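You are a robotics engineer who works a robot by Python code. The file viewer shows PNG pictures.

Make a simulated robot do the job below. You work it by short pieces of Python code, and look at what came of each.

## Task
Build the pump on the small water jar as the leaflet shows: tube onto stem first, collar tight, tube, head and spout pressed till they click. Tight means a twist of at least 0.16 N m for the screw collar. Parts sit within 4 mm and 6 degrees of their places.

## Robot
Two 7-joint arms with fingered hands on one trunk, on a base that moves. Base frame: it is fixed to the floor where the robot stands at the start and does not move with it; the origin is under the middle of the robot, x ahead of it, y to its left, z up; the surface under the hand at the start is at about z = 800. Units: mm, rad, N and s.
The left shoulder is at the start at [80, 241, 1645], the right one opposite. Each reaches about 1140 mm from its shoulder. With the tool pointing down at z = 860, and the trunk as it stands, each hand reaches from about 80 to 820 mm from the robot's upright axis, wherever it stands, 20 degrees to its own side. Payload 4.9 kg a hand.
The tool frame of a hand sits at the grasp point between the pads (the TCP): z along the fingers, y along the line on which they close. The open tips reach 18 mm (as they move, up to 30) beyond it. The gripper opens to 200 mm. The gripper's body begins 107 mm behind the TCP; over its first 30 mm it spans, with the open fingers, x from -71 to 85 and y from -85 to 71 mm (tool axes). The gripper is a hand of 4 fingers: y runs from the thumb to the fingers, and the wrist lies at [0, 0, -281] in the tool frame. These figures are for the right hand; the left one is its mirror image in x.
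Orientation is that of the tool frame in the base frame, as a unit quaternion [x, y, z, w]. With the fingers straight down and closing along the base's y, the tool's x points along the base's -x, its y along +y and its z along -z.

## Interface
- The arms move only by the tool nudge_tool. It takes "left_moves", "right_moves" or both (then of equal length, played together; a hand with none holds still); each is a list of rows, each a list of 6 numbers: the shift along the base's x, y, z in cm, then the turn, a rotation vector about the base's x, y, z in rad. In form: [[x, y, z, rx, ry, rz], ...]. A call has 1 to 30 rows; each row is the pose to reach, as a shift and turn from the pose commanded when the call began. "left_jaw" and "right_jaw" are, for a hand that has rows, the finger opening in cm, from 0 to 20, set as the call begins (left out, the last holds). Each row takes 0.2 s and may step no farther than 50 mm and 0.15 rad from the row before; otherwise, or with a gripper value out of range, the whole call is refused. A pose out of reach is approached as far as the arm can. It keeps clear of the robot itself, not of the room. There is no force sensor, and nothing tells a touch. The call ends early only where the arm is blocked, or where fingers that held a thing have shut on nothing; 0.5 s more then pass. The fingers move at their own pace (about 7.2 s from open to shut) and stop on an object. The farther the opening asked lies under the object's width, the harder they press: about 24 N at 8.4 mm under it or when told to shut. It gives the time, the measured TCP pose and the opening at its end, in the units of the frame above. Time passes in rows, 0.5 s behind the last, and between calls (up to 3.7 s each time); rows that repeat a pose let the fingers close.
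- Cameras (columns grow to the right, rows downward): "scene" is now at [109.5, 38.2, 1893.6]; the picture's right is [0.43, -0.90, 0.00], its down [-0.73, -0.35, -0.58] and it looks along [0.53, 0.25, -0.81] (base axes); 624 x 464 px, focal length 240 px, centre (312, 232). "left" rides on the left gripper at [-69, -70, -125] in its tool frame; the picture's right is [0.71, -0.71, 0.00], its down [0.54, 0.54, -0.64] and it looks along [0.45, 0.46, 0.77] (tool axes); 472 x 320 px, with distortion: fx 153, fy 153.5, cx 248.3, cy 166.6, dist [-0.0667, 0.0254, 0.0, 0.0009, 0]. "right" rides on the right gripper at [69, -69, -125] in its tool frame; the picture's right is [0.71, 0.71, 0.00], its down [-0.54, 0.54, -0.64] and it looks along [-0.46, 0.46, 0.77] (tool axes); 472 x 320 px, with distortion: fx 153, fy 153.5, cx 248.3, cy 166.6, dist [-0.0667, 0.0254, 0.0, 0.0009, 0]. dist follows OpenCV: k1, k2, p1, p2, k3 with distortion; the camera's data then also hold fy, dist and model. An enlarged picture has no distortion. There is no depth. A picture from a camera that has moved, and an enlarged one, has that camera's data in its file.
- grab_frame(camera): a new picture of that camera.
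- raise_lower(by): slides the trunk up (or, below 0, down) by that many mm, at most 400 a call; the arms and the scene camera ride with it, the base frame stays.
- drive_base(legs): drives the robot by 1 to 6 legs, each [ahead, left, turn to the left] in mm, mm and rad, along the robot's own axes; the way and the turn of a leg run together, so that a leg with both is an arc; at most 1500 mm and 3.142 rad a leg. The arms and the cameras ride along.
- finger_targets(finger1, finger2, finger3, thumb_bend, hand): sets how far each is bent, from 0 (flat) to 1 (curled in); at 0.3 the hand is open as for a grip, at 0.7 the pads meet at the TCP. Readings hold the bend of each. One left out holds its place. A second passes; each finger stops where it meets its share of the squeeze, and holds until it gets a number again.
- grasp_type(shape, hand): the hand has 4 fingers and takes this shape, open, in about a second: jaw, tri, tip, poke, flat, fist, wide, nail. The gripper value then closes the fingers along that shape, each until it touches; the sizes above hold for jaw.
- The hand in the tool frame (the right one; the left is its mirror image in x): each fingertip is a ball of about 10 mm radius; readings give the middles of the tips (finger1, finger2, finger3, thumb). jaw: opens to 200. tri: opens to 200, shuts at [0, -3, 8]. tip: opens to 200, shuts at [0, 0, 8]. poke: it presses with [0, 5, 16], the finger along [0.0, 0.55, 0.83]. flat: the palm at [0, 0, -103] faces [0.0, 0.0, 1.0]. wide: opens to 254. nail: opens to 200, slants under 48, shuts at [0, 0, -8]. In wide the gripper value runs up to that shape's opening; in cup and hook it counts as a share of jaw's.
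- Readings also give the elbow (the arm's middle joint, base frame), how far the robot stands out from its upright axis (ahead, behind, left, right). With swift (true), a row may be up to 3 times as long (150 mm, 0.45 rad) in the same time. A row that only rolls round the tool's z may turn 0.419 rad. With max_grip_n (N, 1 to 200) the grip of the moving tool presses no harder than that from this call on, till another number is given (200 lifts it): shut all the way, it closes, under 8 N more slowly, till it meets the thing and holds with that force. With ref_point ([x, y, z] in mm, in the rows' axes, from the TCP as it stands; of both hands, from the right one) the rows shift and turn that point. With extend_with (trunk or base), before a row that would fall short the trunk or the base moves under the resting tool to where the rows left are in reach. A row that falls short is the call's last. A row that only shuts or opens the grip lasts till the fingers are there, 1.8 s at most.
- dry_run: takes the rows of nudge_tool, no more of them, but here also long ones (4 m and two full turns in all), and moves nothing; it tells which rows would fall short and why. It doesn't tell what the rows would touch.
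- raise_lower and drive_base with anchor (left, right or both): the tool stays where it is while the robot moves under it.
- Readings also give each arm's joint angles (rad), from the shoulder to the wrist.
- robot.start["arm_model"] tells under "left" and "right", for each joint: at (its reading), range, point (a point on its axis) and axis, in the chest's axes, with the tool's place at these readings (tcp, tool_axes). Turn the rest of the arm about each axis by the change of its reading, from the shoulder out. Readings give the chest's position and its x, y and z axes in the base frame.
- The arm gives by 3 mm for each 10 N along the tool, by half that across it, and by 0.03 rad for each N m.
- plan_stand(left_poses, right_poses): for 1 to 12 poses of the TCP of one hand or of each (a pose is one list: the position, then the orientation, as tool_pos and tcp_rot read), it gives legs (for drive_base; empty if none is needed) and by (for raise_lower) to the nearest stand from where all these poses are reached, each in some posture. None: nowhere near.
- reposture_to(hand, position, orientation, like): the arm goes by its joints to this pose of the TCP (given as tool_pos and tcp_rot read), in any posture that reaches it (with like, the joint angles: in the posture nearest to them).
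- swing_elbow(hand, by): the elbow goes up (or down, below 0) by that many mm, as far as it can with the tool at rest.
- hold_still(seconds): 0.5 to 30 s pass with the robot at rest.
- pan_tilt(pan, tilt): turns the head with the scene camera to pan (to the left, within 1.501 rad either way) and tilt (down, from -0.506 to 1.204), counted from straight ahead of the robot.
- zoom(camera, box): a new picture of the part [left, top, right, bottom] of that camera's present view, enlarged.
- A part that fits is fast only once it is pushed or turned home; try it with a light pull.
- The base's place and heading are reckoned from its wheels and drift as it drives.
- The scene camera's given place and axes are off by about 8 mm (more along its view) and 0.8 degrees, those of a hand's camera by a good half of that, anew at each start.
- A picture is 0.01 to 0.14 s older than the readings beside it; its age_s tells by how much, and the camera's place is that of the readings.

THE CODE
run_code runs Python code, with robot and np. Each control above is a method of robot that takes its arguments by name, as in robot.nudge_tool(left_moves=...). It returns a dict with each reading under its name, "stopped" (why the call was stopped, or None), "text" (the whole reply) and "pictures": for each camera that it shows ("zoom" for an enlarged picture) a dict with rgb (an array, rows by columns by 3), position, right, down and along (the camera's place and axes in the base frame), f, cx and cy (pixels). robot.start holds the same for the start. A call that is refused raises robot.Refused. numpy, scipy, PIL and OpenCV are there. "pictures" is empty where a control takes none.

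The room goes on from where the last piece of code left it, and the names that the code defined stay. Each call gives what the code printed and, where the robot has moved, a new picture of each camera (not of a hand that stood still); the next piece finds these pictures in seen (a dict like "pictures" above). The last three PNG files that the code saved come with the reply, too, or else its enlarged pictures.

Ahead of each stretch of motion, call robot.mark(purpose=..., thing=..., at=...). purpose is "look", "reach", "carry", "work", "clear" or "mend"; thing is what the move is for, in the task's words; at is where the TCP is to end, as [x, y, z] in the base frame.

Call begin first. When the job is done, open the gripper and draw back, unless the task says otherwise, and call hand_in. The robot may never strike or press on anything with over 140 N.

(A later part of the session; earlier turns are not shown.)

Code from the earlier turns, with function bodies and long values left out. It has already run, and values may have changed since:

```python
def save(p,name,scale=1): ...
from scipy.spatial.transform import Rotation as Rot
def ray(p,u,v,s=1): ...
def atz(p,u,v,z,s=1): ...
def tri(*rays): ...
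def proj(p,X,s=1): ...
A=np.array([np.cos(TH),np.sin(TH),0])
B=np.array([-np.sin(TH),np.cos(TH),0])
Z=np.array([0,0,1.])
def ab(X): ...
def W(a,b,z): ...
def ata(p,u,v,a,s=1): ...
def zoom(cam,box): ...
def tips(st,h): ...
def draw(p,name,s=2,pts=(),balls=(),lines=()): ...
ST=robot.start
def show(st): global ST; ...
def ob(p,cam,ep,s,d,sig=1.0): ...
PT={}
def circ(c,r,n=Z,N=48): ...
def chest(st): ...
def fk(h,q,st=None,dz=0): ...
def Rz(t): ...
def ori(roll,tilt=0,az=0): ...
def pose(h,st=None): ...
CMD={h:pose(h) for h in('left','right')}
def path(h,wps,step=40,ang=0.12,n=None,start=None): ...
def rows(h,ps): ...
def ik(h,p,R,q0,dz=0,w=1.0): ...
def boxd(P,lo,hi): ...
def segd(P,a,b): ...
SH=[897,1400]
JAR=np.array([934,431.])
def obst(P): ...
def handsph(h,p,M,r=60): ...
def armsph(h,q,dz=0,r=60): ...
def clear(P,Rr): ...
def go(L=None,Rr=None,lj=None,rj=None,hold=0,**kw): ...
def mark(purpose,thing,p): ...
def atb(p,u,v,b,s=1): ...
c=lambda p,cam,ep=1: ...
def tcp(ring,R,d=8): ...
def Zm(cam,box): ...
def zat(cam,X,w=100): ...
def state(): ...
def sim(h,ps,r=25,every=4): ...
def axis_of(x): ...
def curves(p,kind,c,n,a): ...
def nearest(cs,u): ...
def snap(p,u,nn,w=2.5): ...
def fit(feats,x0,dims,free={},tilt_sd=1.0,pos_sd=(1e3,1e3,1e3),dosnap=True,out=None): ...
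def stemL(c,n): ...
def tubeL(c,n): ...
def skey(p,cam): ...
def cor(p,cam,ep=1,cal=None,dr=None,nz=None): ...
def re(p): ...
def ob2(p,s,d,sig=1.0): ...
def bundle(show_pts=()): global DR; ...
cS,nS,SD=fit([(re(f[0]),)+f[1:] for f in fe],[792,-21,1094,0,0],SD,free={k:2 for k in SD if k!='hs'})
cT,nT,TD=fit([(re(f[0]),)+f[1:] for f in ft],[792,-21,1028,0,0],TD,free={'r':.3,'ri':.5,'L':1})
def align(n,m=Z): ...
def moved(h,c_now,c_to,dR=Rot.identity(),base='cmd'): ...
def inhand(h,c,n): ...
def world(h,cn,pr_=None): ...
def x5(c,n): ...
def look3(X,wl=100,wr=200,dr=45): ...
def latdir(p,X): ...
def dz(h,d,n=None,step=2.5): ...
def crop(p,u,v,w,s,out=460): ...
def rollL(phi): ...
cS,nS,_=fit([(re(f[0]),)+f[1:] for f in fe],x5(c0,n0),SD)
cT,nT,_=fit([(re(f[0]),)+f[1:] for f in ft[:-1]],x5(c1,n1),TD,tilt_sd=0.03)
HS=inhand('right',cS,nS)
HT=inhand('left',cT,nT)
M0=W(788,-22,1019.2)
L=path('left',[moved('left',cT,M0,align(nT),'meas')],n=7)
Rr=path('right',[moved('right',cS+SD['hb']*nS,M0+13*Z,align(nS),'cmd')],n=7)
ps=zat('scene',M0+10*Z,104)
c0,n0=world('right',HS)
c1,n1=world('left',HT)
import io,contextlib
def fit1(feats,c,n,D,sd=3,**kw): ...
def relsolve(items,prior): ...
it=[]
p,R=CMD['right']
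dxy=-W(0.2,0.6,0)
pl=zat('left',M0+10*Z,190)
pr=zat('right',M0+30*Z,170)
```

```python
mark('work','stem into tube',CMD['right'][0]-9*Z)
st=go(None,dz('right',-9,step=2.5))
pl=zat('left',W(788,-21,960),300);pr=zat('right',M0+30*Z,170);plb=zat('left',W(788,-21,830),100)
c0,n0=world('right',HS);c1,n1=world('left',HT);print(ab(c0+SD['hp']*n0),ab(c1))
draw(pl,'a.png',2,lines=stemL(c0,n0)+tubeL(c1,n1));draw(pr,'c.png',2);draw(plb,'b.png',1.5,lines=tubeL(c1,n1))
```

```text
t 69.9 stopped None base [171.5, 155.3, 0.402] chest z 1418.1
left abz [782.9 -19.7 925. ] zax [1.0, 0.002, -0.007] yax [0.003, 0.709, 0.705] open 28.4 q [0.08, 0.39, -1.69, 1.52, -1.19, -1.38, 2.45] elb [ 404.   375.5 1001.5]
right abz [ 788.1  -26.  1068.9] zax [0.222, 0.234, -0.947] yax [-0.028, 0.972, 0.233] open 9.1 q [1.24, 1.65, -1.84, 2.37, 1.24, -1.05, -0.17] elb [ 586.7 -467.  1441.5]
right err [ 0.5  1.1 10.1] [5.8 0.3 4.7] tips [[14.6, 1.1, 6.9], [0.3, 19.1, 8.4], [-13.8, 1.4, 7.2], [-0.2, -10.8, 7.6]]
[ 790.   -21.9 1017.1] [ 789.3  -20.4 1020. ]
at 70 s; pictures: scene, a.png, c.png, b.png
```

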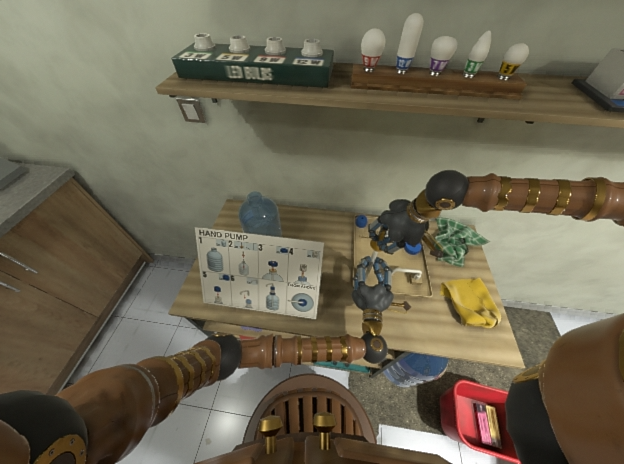

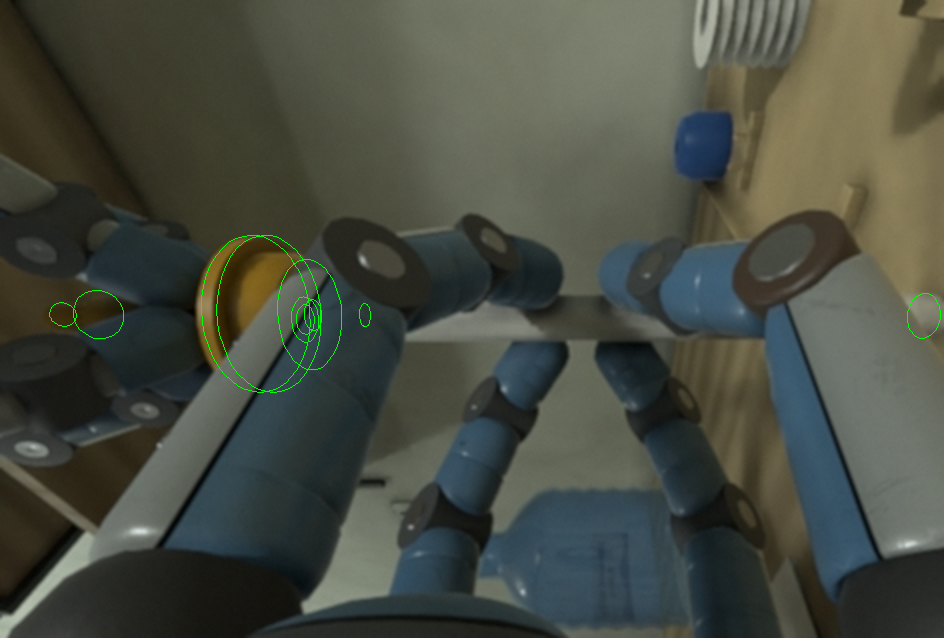

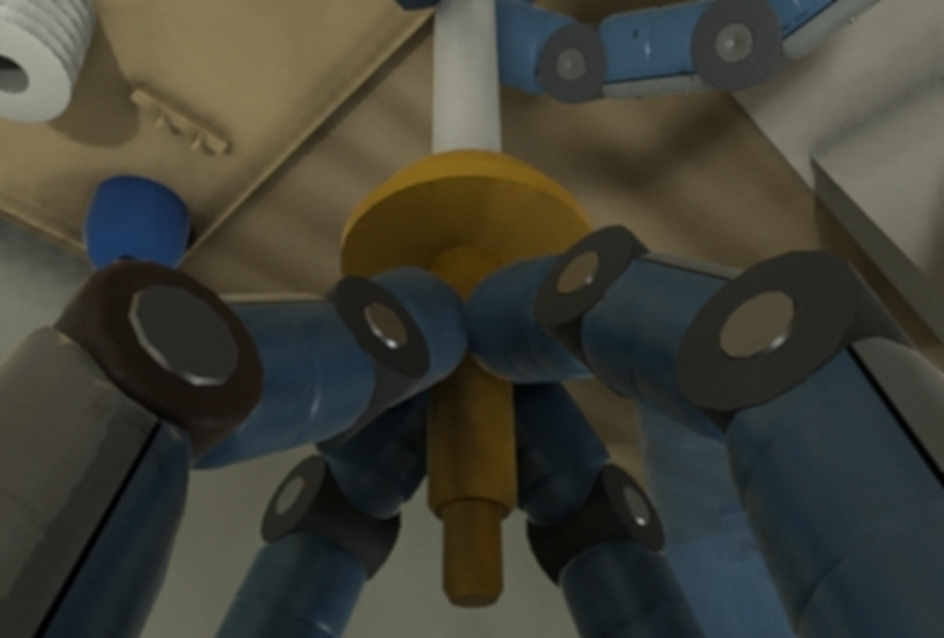

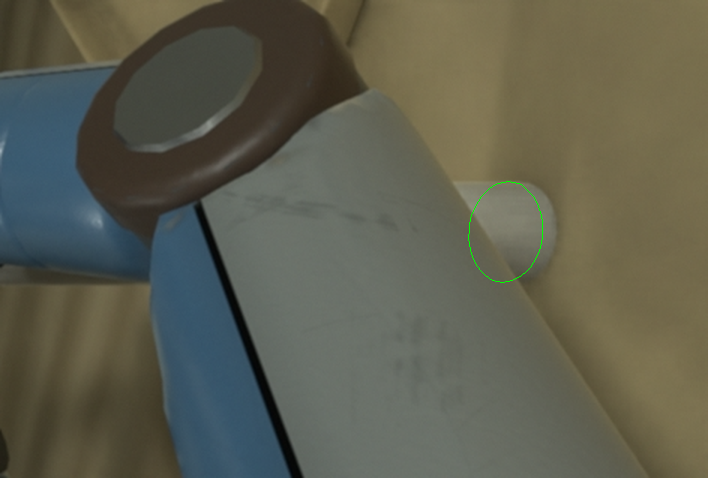

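```python
mark('work','pull test of tube on stem',CMD['right'][0]+14*Z)
st=go(None,dz('right',14,step=3))
plb=zat('left',W(788,-21,830),100);pl=zat('left',M0+10*Z,190)
c0,n0=world('right',HS);c1,n1=world('left',HT);print(ab(c0+SD['hp']*n0),ab(c1))
draw(plb,'b.png',1.5,lines=tubeL(c1,n1));draw(pl,'a.png',1.5,lines=stemL(c0,n0))
```

```text
t 71.4 stopped None base [171.5, 155.3, 0.402] chest z 1416.7
left abz [782.2 -21.  928.2] zax [1.0, 0.004, -0.003] yax [-0.0, 0.71, 0.705] open 29.1 q [0.09, 0.39, -1.69, 1.53, -1.19, -1.38, 2.44] elb [ 402.4  377.9 1000.4]
right abz [ 787.2  -24.1 1071.6] zax [0.217, 0.226, -0.949] yax [-0.024, 0.974, 0.226] open 9.3 q [1.24, 1.65, -1.83, 2.37, 1.25, -1.06, -0.16] elb [ 591.  -467.2 1444.3]
right err [-0.4  3.1 -1.2] [-1.4  5.3  2.5] tips [[15.3, 0.8, 7.1], [-0.4, 17.2, 7.6], [-13.6, 1.0, 7.0], [0.2, -11.3, 8.4]]
[ 788.8  -20.4 1019.7] [ 788.3  -21.7 1023.2]
at 71 s; pictures: scene, right, b.png, a.png
```

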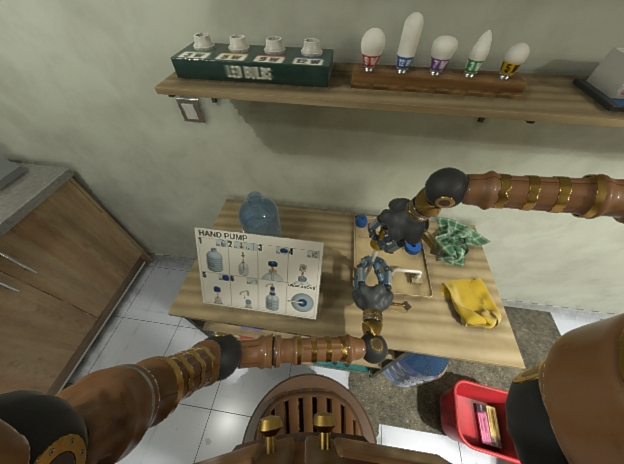

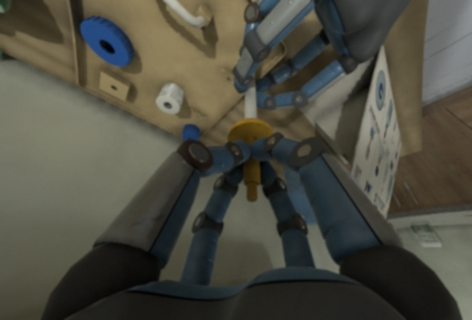

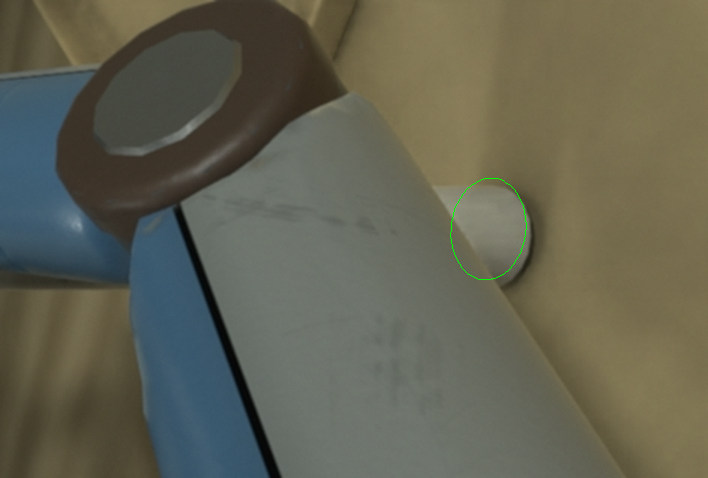

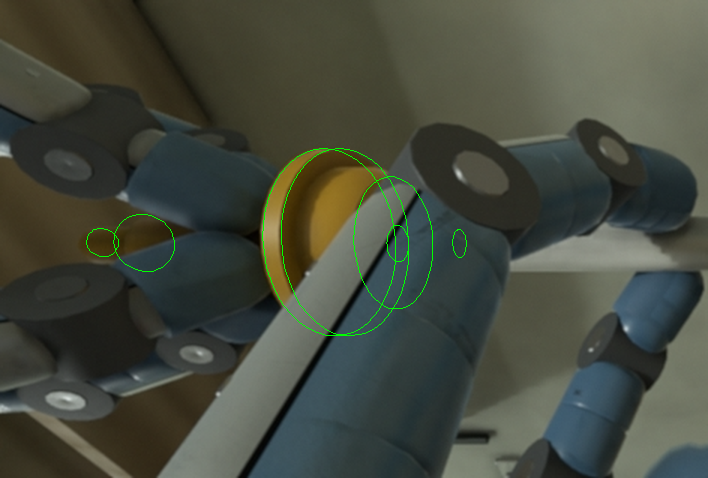

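```python
JM=PT['jar'].copy();JAR[:]=ab(JM)[:2];SH[:]=[896,1402]
pR,RR=pose('right');c0,n0=world('right',HS)
Rv=align(n0)*RR; zz=ab(Rv.apply(Z));az=np.arctan2(zz[1],zz[0]);Rj=Rz(np.radians(-10)-az)*Rv
def lean(t,az=0): a=np.radians(az);return Rot.from_rotvec(np.cross(np.cos(a)*A+np.sin(a)*B,Z)*np.radians(t))
def place(cn,R,X,h=0): "tool pose that puts the held thing's axis point at height h on X"; return (np.array(X)-R.apply(cn[0]+h*cn[1]),R)
HB=SD['hp']+TD['L']
def ins(h,t): return place(HS,lean(t)*Rj,JM,SD['tf']-h)
for h in(240,200,160,120,80,50,30,15,0):
    print(h,[(t,clear(*handsph('right',ins(h,t)[0],ins(h,t)[1].as_matrix(),16))['shelf']) for t in(0,5,10,15,20,25)])
Rr=path('right',[(CMD['right'][0]+45*Z+4*A,CMD['right'][1]),place(HS,lean(14)*Rz(0.45)*Rj,W(860,20,985),HB),place(HS,lean(20)*Rz(0.15)*Rj,W(905,230,1078),HB),place(HS,lean(20)*Rj,JM+16*Z-8*A,HB)],step=35)
print(len(Rr));sim('right',Rr,r=16,every=3);print(robot.dry_run(right_moves=rows('right',Rr))['text'][:60])
pL,RLc=CMD['left'];RLp=Rot.from_rotvec(A*np.radians(21))*RLc;print(ab(RLp.apply([-69,-70,-125])))
L=path('left',[(pL-48*A+22*Z,RLp)],n=6);sim('left',L,r=60,every=6)
```

```text
240 [(0, -55), (5, -19), (10, -4), (15, 24), (20, 49), (25, 76)]
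200 [(0, -55), (5, -23), (10, 4), (15, 32), (20, 61), (25, 87)]
160 [(0, -46), (5, -20), (10, 8), (15, 37), (20, 66), (25, 95)]
120 [(0, -12), (5, 5), (10, 26), (15, 49), (20, 74), (25, 100)]
80 [(0, 3), (5, 31), (10, 54), (15, 72), (20, 92), (25, 114)]
50 [(0, 10), (5, 41), (10, 70), (15, 94), (20, 110), (25, 128)]
30 [(0, 12), (5, 43), (10, 73), (15, 103), (20, 124), (25, 140)]
15 [(0, 18), (5, 46), (10, 76), (15, 105), (20, 134), (25, 150)]
0 [(0, 26), (5, 52), (10, 80), (15, 108), (20, 136), (25, 160)]
19
2 [1.24, 1.75, -1.63, 2.44, 1.32, -1.15, 0.09] 0.0 [ 583.9 -468.6 1493.7] {'shelf': 114, 'wall': 293, 'table': 349, 'leaf': 176, 'jar': 402}
5 [1.11, 1.85, -1.49, 2.52, 1.25, -1.34, 0.63] 0.0 [ 622.7 -422.3 1541.1] {'shelf': 108, 'wall': 307, 'table': 416, 'leaf': 194, 'jar': 413}
8 [0.88, 1.94, -1.42, 2.44, 1.32, -1.47, 0.91] 0.0 [ 674.7 -337.7 1583.1] {'shelf': 87, 'wall': 308, 'table': 467, 'leaf': 210, 'jar': 394}
11 [0.55, 2.01, -1.47, 2.23, 1.36, -1.58, 1.13] 0.0 [ 717.9 -210.5 1610.5] {'shelf': 69, 'wall': 302, 'table': 501, 'leaf': 241, 'jar': 351}
14 [0.28, 2.01, -1.57, 2.0, 1.35, -1.65, 1.23] 0.0 [ 733.7 -100.1 1604.3] {'shelf': 58, 'wall': 293, 'table': 502, 'leaf': 243, 'jar': 311}
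17 [0.02, 1.96, -1.66, 1.72, 1.33, -1.68, 1.25] 0.0 [ 727.6    3.  1582.8] {'shelf': 51, 'wall': 283, 'table': 496, 'leaf': 237, 'jar': 288}
18 [-0.06, 1.94, -1.69, 1.61, 1.31, -1.68, 1.24] 0.0 [ 720.5   37.5 1572.6] {'shelf': 50, 'wall': 280, 'table': 491, 'leaf': 233, 'jar': 283}
every row is in reach
right fingertips at the last pose, as 
[-124.7  -92.2  -35.1]
5 [0.16, 0.4, -1.83, 1.64, -1.18, -1.48, 2.03] 0.0 [ 399.3  385.  1002.2] {'shelf': 413, 'wall': 400, 'table': 60, 'leaf': 94, 'jar': 344}
at 71 s; pictures: scene
```

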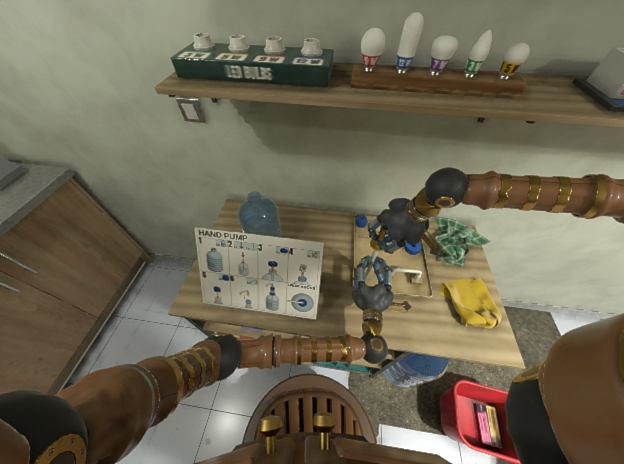

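```python
mark('clear','tube',L[-1][0])
st=go([CMD['left']]+L,None,lj=100,max_grip_n=200)
Rr=path('right',[(CMD['right'][0]+45*Z+6*A,CMD['right'][1]),place(HS,lean(11)*Rz(0.5)*Rj,W(880,35,985),HB),place(HS,lean(19)*Rz(0.15)*Rj,W(912,230,1078),HB),place(HS,lean(20)*Rj,JM+16*Z-8*A,HB)],step=35)
sim('right',Rr,r=16,every=4)
mark('carry','stem with tube into jar',ins(0,0)[0])
st=go(None,Rr,hold=1);print(clear(*armsph('right',ST['right_joint angles'],r=16)))
c0,n0=world('right',HS);LL=stemL(c0,n0)+tubeL(c0+SD['hp']*n0,n0)+[circ(JM,25.5)]
pl=zat('left',JM+100*Z,130);ps=zat('scene',JM+50*Z,104);pr=zat('right',JM,79)
draw(pl,'a.png',2.5,lines=LL);draw(ps,'b.png',1.5,lines=LL);draw(pr,'c.png',2,lines=LL)
```

```text
t 74.6 stopped None base [171.5, 155.3, 0.402] chest z 1415.5
left abz [733.8 -21.3 948.4] zax [1.0, 0.003, -0.007] yax [0.005, 0.41, 0.912] open 100.4 q [0.15, 0.4, -1.83, 1.65, -1.18, -1.49, 2.02] elb [400.6 386.7 998.9]
right abz [ 787.3  -25.5 1072.6] zax [0.218, 0.228, -0.949] yax [-0.024, 0.973, 0.228] open 9.1 q [1.24, 1.66, -1.82, 2.37, 1.26, -1.06, -0.16] elb [ 591.  -467.2 1444.3]
left err [ 0.2 -0.2  2.2] [-2.8  1.  -2.2] tips [[-60.4, -0.7, 7.9], [-0.6, 58.6, 8.3], [59.4, -0.1, 8.5], [0.0, -60.1, 7.9]]
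3 [1.16, 1.81, -1.56, 2.4, 1.35, -1.2, 0.23] 0.0 [ 606.9 -442.8 1519.6] {'shelf': 80, 'wall': 271, 'table': 385, 'leaf': 186, 'jar': 397}
7 [0.88, 1.96, -1.45, 2.34, 1.36, -1.39, 0.78] 0.0 [ 671.5 -337.9 1586.3] {'shelf': 61, 'wall': 278, 'table': 467, 'leaf': 212, 'jar': 383}
11 [0.46, 2.05, -1.53, 2.13, 1.38, -1.56, 1.15] 0.0 [ 718.7 -173.6 1621.4] {'shelf': 53, 'wall': 287, 'table': 505, 'leaf': 247, 'jar': 334}
15 [0.11, 2.01, -1.65, 1.81, 1.36, -1.64, 1.24] 0.0 [ 726.6  -32.6 1601.3] {'shelf': 49, 'wall': 283, 'table': 500, 'leaf': 242, 'jar': 294}
17 [-0.06, 1.96, -1.71, 1.61, 1.34, -1.66, 1.25] 0.0 [ 715.8   37.6 1581.1] {'shelf': 50, 'wall': 280, 'table': 491, 'leaf': 233, 'jar': 283}
t 79.5 stopped None base [171.5, 155.3, 0.402] chest z 1414.4
left abz [732.8 -20.8 947.1] zax [1.0, 0.007, -0.009] yax [0.005, 0.404, 0.915] open 100.4 q [0.14, 0.4, -1.82, 1.65, -1.18, -1.5, 2.01] elb [400.  386.8 998.6]
right abz [ 826.5  432.  1319. ] zax [0.611, -0.051, -0.79] yax [0.667, 0.572, 0.478] open 9.1 q [-0.04, 1.91, -1.63, 1.64, 1.28, -1.73, 1.24] elb [ 728.6   34.2 1559.1]
right err [0.9 2.1 2.7] [0.8 5.1 4.9] tips [[13.5, 1.0, 6.8], [-0.4, 17.2, 7.6], [-13.6, 1.0, 7.0], [0.2, -11.3, 8.4]]
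{'shelf': 52, 'wall': 285, 'table': 495, 'leaf': 237, 'jar': 289}
at 79 s; pictures: scene, right, left, a.png, b.png, c.png
```

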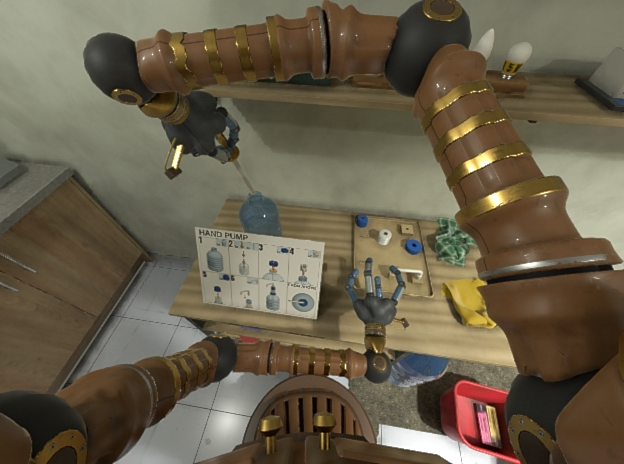

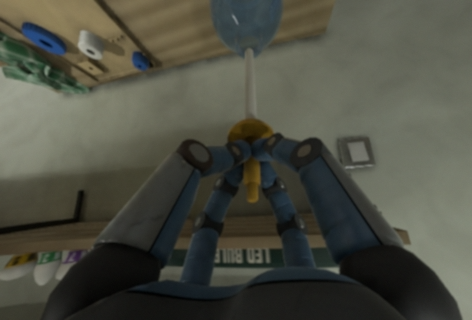

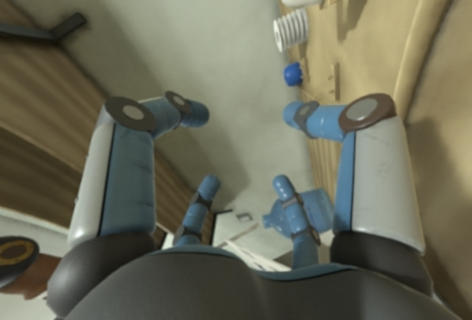

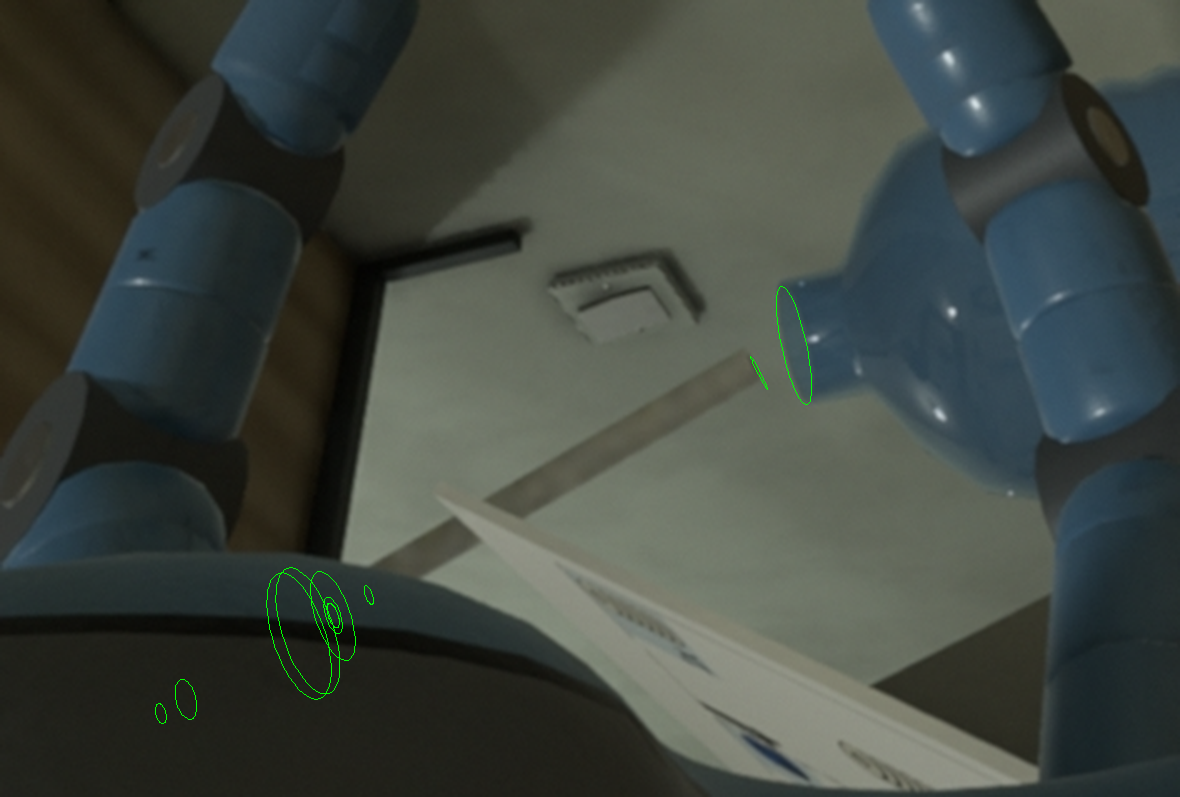

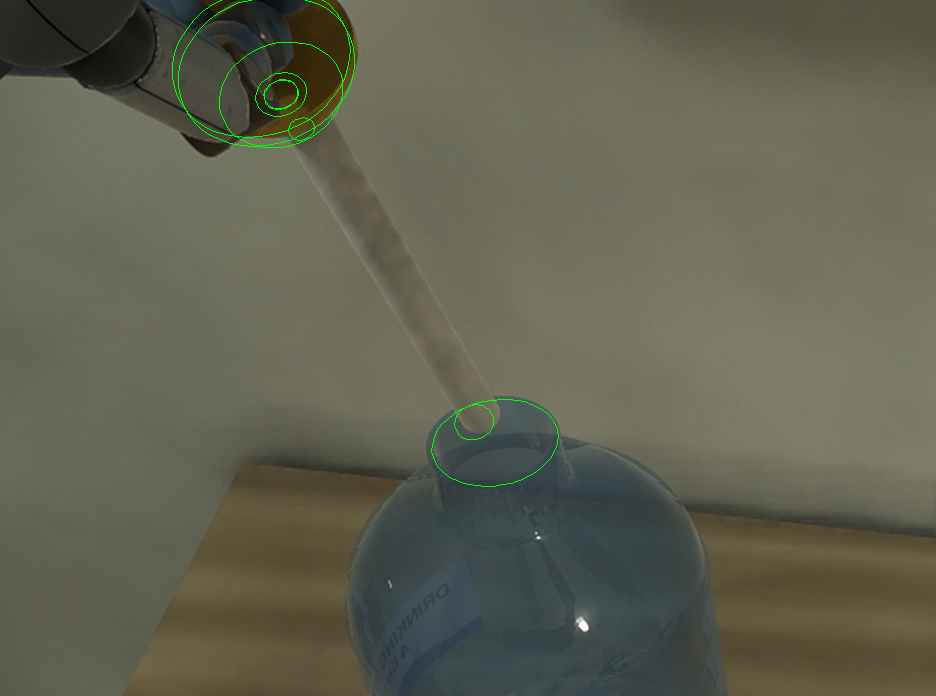

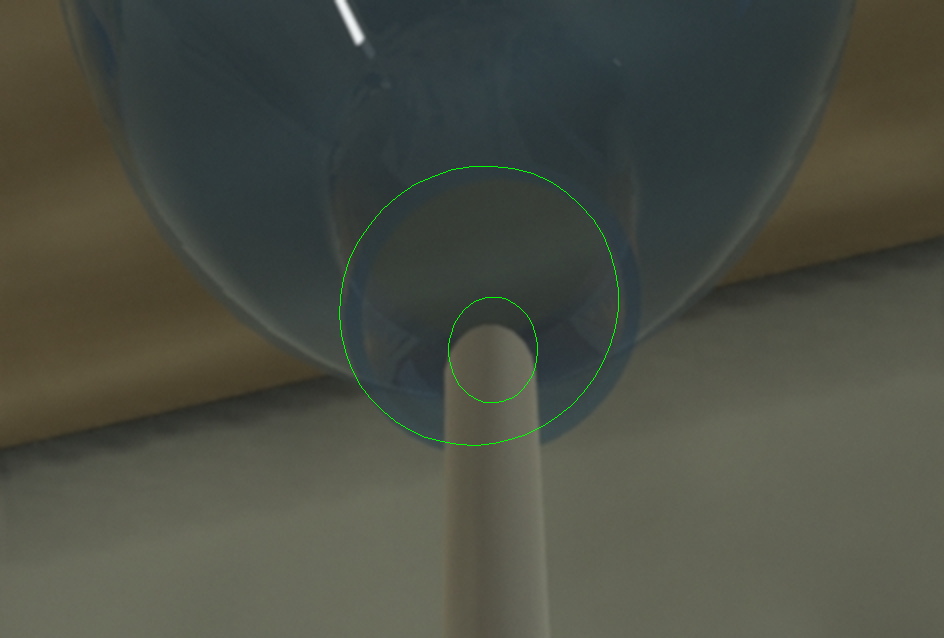

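```python
ob2(pr,2,{'jar':(493,309)},2);ob2(ps,1.5,{'jar':(493,441)});ob2(pl,2.5,{'jar':(795,343)})
bundle(('jar',));JM=PT['jar'].copy()
X,e=tri(ray(re(pr),491,377,2),ray(re(ps),480,416,1.5),ray(re(pl),754,365,2.5));print(ab(X),e,ab(c0+HB*n0))
n1=(c0-X)/np.linalg.norm(c0-X);HS=inhand('right',c0,n1)
Rj=align(Rj.apply(HS[1]))*Rj
def ins(h,t): return place(HS,lean(t)*Rj,JM-10*Z,SD['tf']-h-10)
Rr=path('right',[ins(215,20),ins(160,19),ins(110,15),ins(70,9),ins(42,3.5),ins(22,0.5)],step=18,ang=0.04)
sim('right',Rr,r=16,every=4)
st=go(None,Rr,hold=1);print(clear(*armsph('right',ST['right_joint angles'],r=16)))
c0,n0=world('right',HS);LL=stemL(c0,n0)[:3]+[circ(JM,26.5)]
pl=zat('left',JM+40*Z,79);ps=zat('scene',JM+30*Z,104);pr=zat('right',JM+20*Z,130)
draw(pl,'a.png',2.5,lines=LL);draw(ps,'b.png',2,lines=LL);draw(pr,'c.png',2,lines=LL)
```

```text
scene [ 2.1  0.6 -1.  -6.1  7.7 -1.7] +- [1.6 1.4 1.3 1.5 1.5 1.3]
right [-0.4 -2.5  7.2 -2.1 -1.6 -3.7] +- [0.6 0.6 0.7 1.8 2.  1.8]
left [ 2.5  2.9  4.4  2.8  1.  -0.1] +- [0.7 0.7 0.7 2.  2.  1.7]
jar [ 929.1  431.8 1049.9] +- [1.  0.8 1.1]
rms 0.51 state rms 0.39 []
[ 923.2  431.6 1070. ] [1.1, 0.6, 0.6] [ 920.2  433.3 1068.9]
3 [-0.04, 1.82, -1.7, 1.6, 1.21, -1.64, 1.23] 0.0 [ 739.3   35.4 1519.6] {'shelf': 63, 'wall': 253, 'table': 424, 'leaf': 176, 'jar': 212}
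7 [-0.03, 1.73, -1.73, 1.49, 1.21, -1.55, 1.14] 0.0 [ 748.4   32.8 1479.9] {'shelf': 54, 'wall': 215, 'table': 366, 'leaf': 141, 'jar': 145}
11 [-0.03, 1.65, -1.72, 1.31, 1.29, -1.49, 0.97] 0.0 [ 751.4   36.  1442.8] {'shelf': 38, 'wall': 178, 'table': 322, 'leaf': 131, 'jar': 96}
13 [-0.04, 1.6, -1.71, 1.22, 1.33, -1.47, 0.89] 0.0 [ 750.4   41.6 1422.8] {'shelf': 13, 'wall': 166, 'table': 297, 'leaf': 126, 'jar': 70}
t 82.8 stopped None base [171.5, 155.3, 0.402] chest z 1415.4
left abz [732.7 -20.9 947. ] zax [1.0, 0.007, -0.009] yax [0.005, 0.404, 0.915] open 100.4 q [0.14, 0.4, -1.82, 1.65, -1.18, -1.5, 2.01] elb [400.  386.8 998.6]
right abz [ 923.6  432.5 1112.4] zax [0.303, -0.048, -0.952] yax [0.795, 0.564, 0.225] open 9.1 q [-0.03, 1.61, -1.7, 1.26, 1.33, -1.48, 0.92] elb [ 751.9   39.4 1427.1]
right err [-1.5  1.6  0.9] [ 0.3  0.2 -4.3] tips [[13.5, 1.0, 6.8], [-0.4, 17.2, 7.6], [-13.6, 1.0, 7.0], [0.2, -11.3, 8.4]]
{'shelf': 20, 'wall': 173, 'table': 300, 'leaf': 122, 'jar': 74}
at 83 s; pictures: scene, right, a.png, b.png, c.png
```

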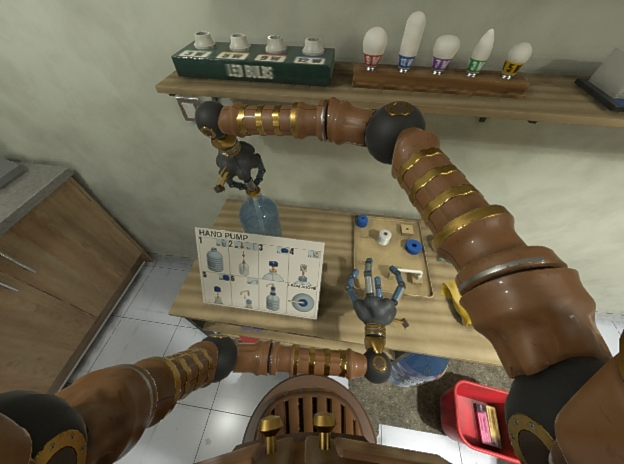

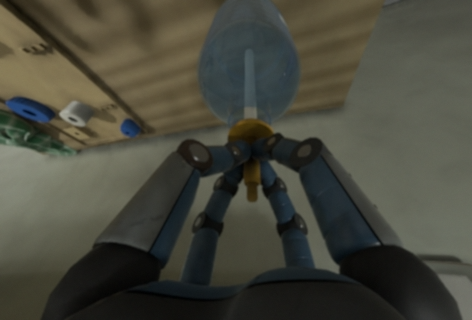

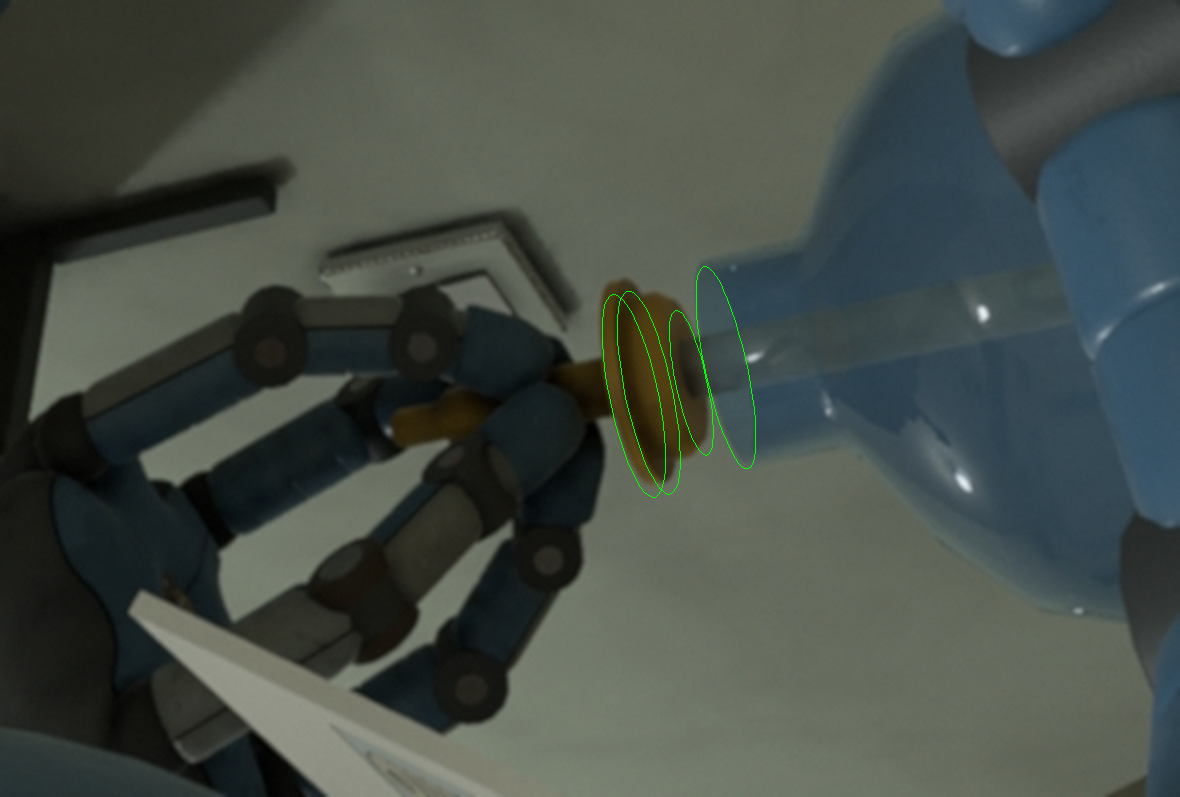

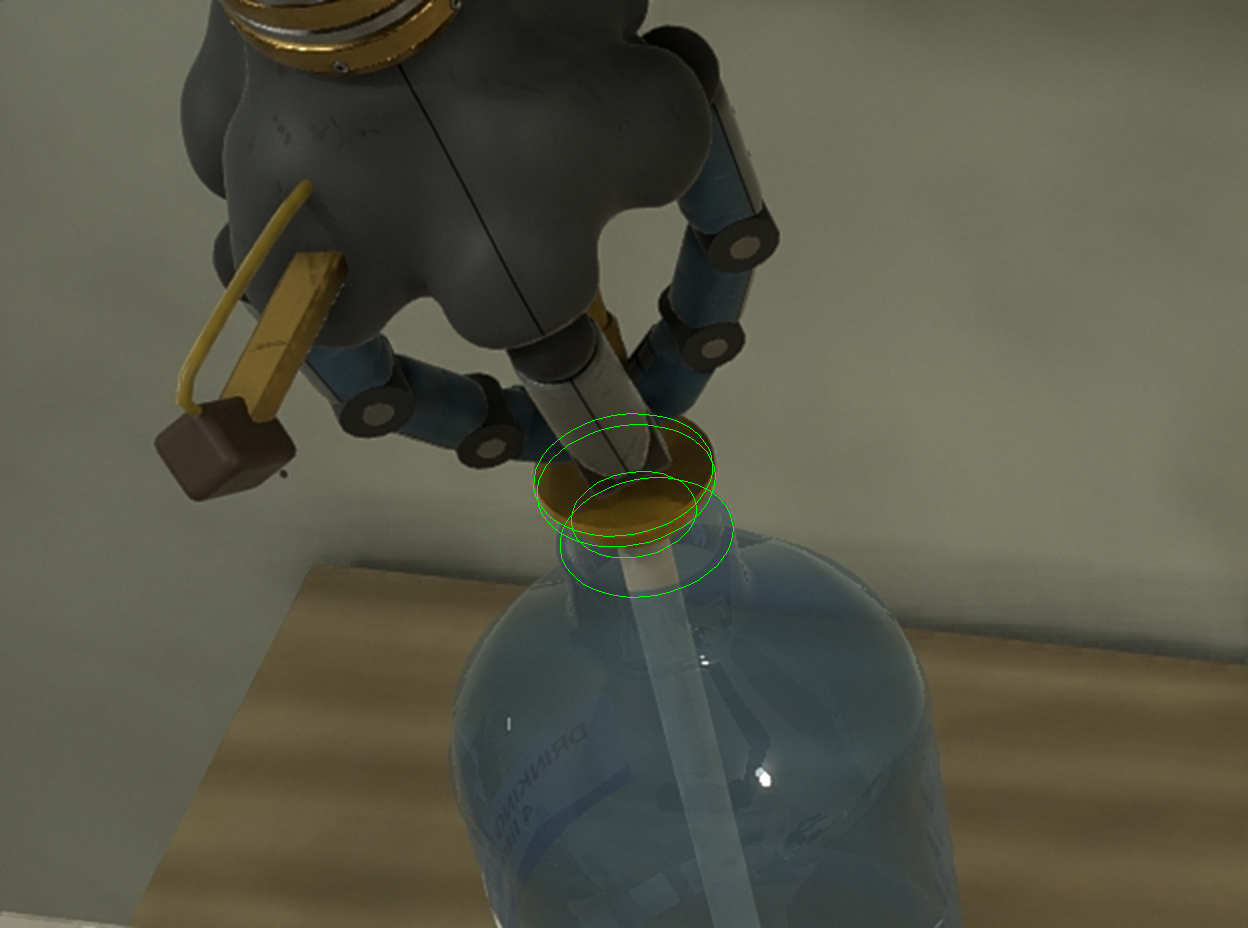

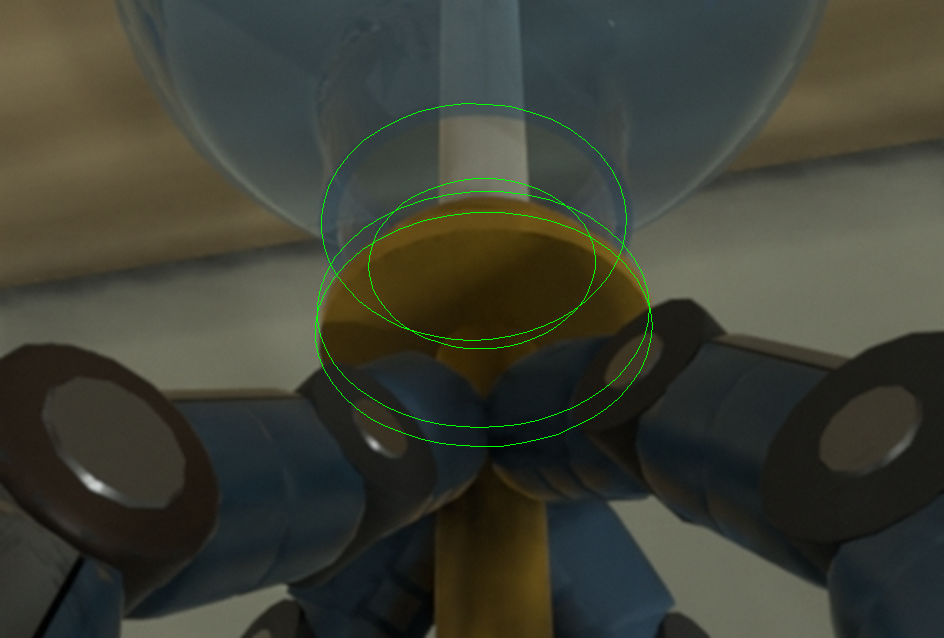

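```python
p,R=CMD['right']
st=go(None,path('right',[(p+W(-0.2,-0.7,-6),R),(p+W(0,-0.7,-24.5),lean(-0.4)*R)],n=7))
c0,n0=world('right',HS);LL=stemL(c0,n0)[:2]+[circ(JM,26.5)];print(ab(c0))
pl=zat('left',JM+40*Z,79);pw=zat('scene',W(820,330,1370),130)
pR,RR=pose('right');wr=pR+RR.apply([0,0,-281]);el=np.array(ST['right_elbow'])
draw(pl,'a.png',2.5);draw(pw,'b.png',2,balls=[(wr,45)]+[(wr+t*(el-wr),45) for t in(.2,.5,.75)])
pc=zat('scene',W(1000,-100,830),104);ref7={'tray':pc};draw(pc,'c.png',2,pts=[PT[k] for k in('collar','bell2','head')])
```

```text
t 84.4 stopped None base [171.5, 155.3, 0.402] chest z 1415.4
left abz [732.7 -20.9 947.2] zax [1.0, 0.007, -0.009] yax [0.005, 0.404, 0.915] open 100.4 q [0.14, 0.4, -1.82, 1.65, -1.18, -1.5, 2.01] elb [400.  386.8 998.6]
right abz [ 923.9  431.1 1087.2] zax [0.298, -0.049, -0.953] yax [0.796, 0.564, 0.22] open 8.9 q [-0.03, 1.57, -1.71, 1.24, 1.31, -1.46, 0.92] elb [ 751.    42.  1411.6]
right err [-1.3  0.8  0.2] [-0.8 -1.3 -4.6] tips [[13.5, 1.0, 6.8], [-0.4, 17.2, 7.6], [-13.6, 1.0, 7.0], [0.2, -11.3, 8.4]]
[ 927.3  431.9 1051.9]
at 84 s; pictures: scene, right, a.png, b.png, c.png
```

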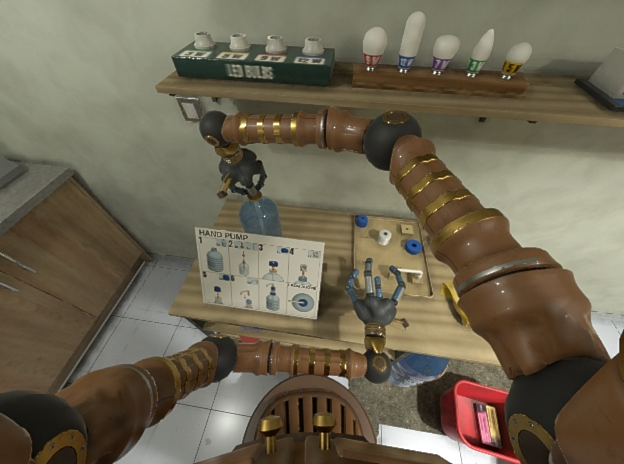

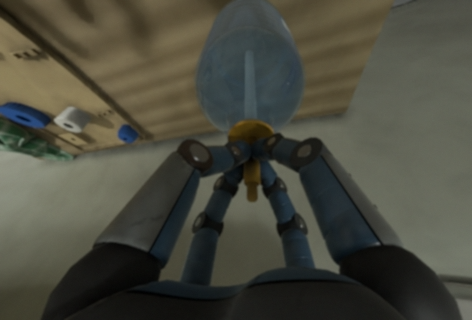

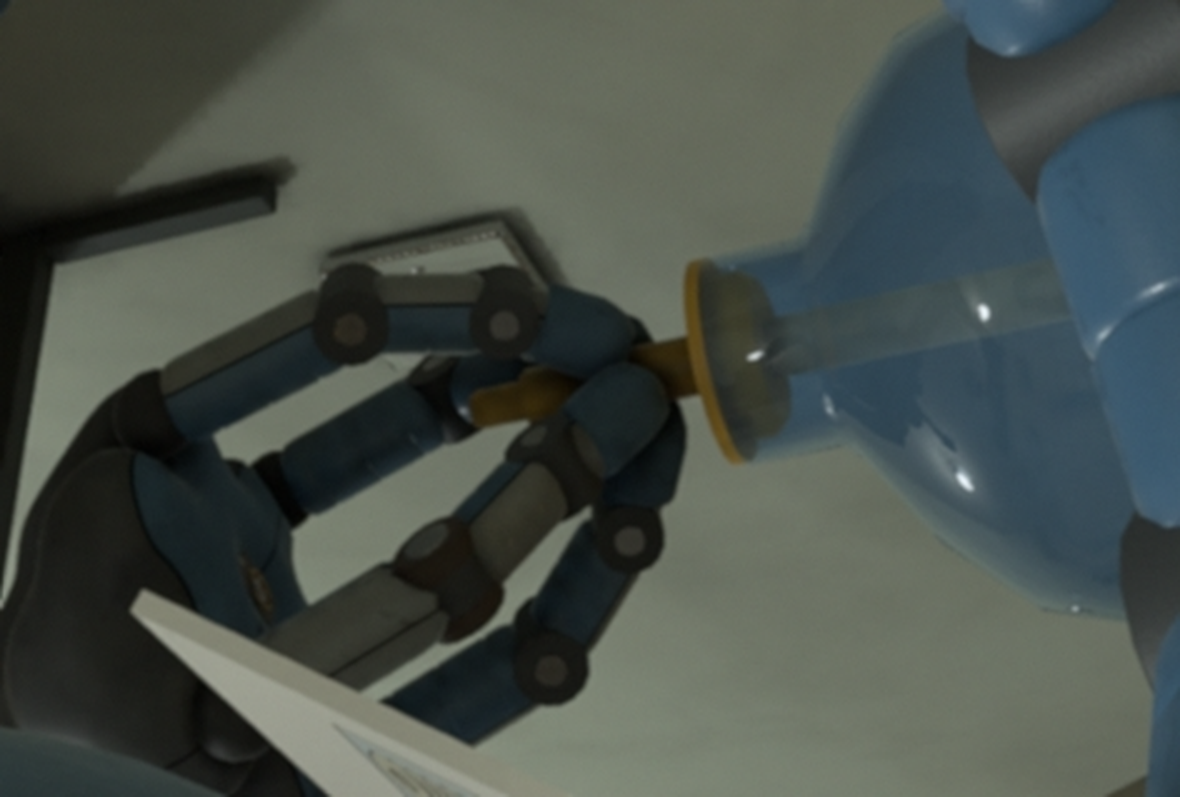

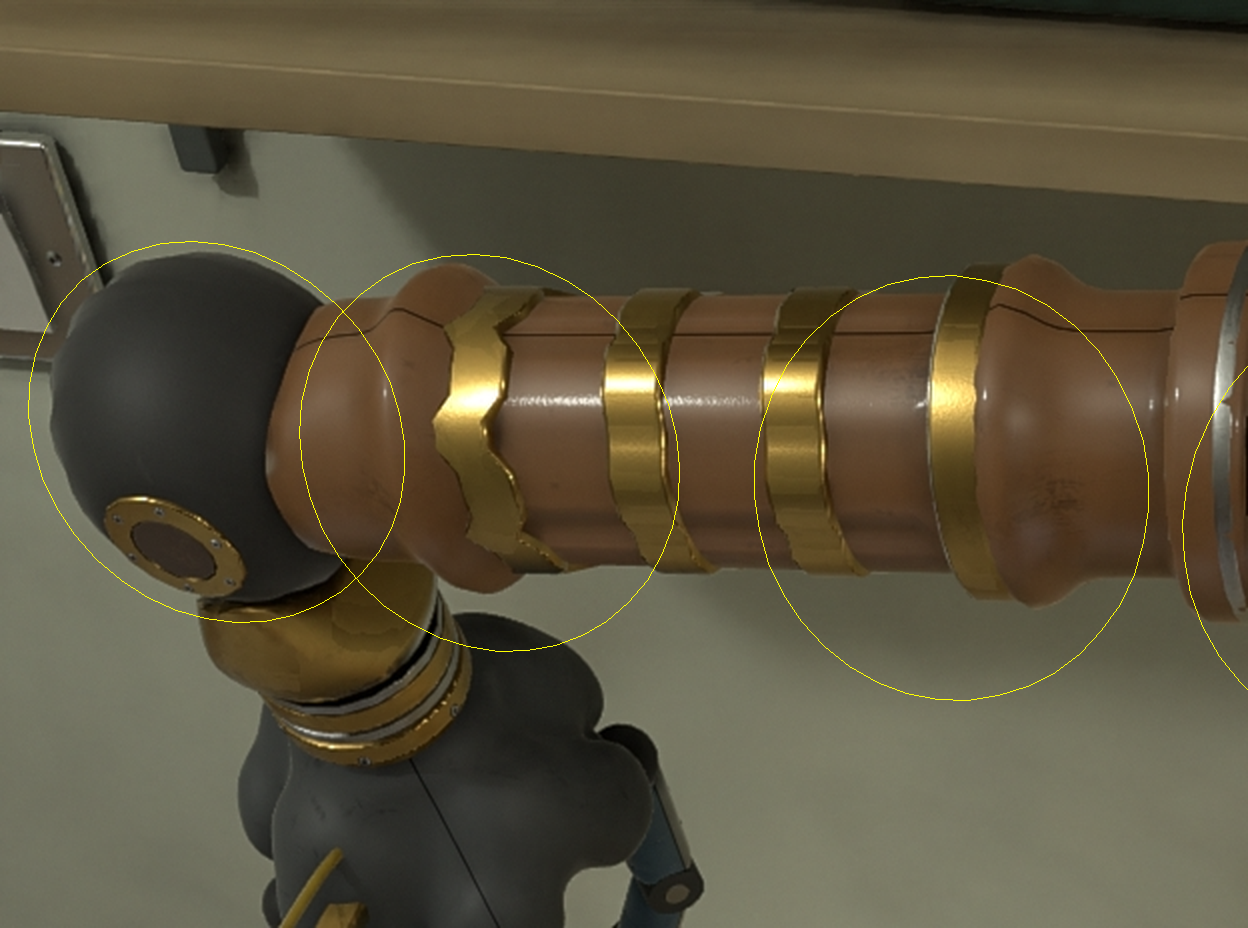

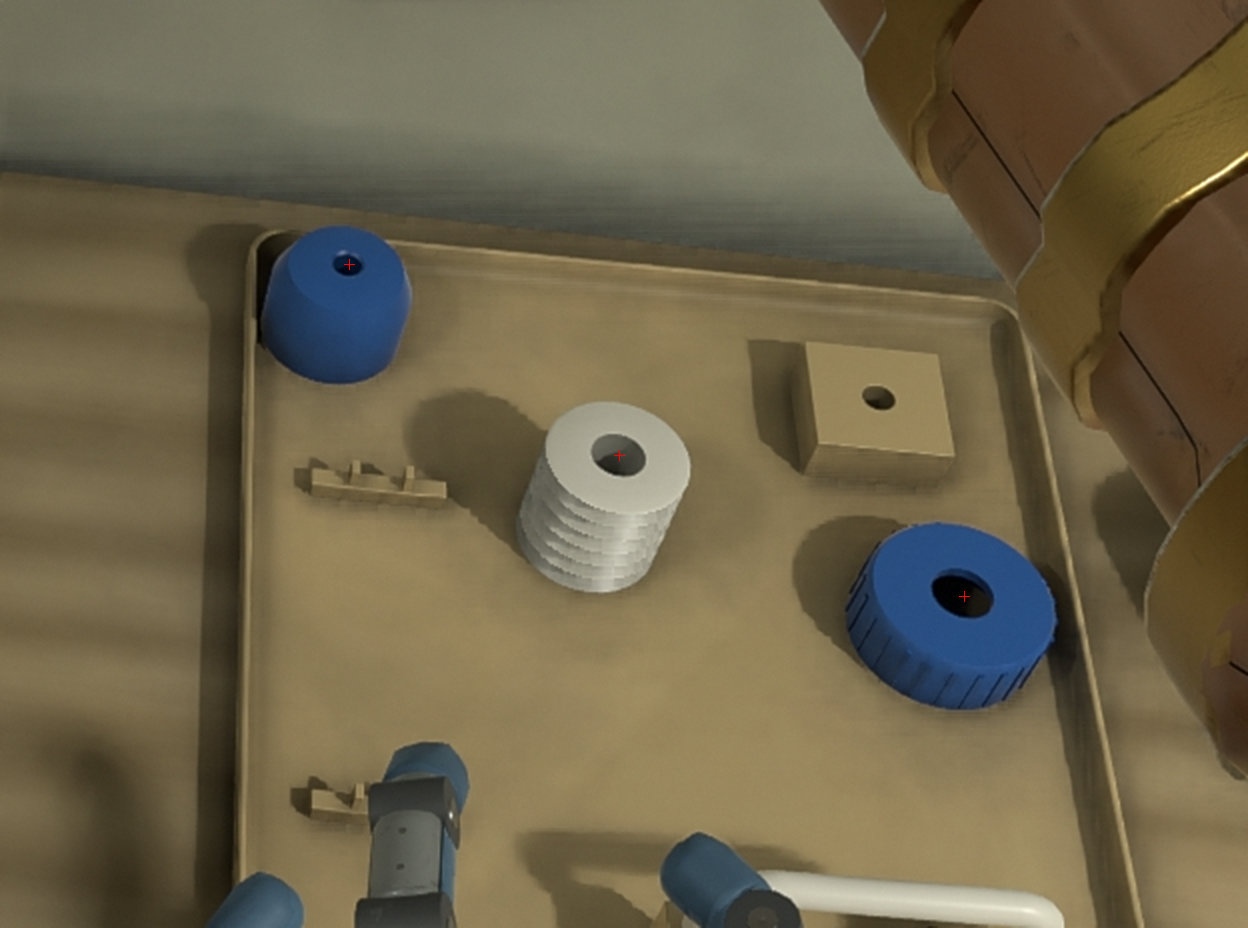

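```python
pe=zat('left',W(897,150,1404),170)
E=[[W(897,b,1404) for b in(-300,0,300,600)]]
draw(pe,'a.png',2.5,lines=E);draw(pw,'b.png',1.5,lines=E+[[W(897,b,1420) for b in(-300,600)]])
```

```text
at 84 s; pictures: a.png, b.png
```

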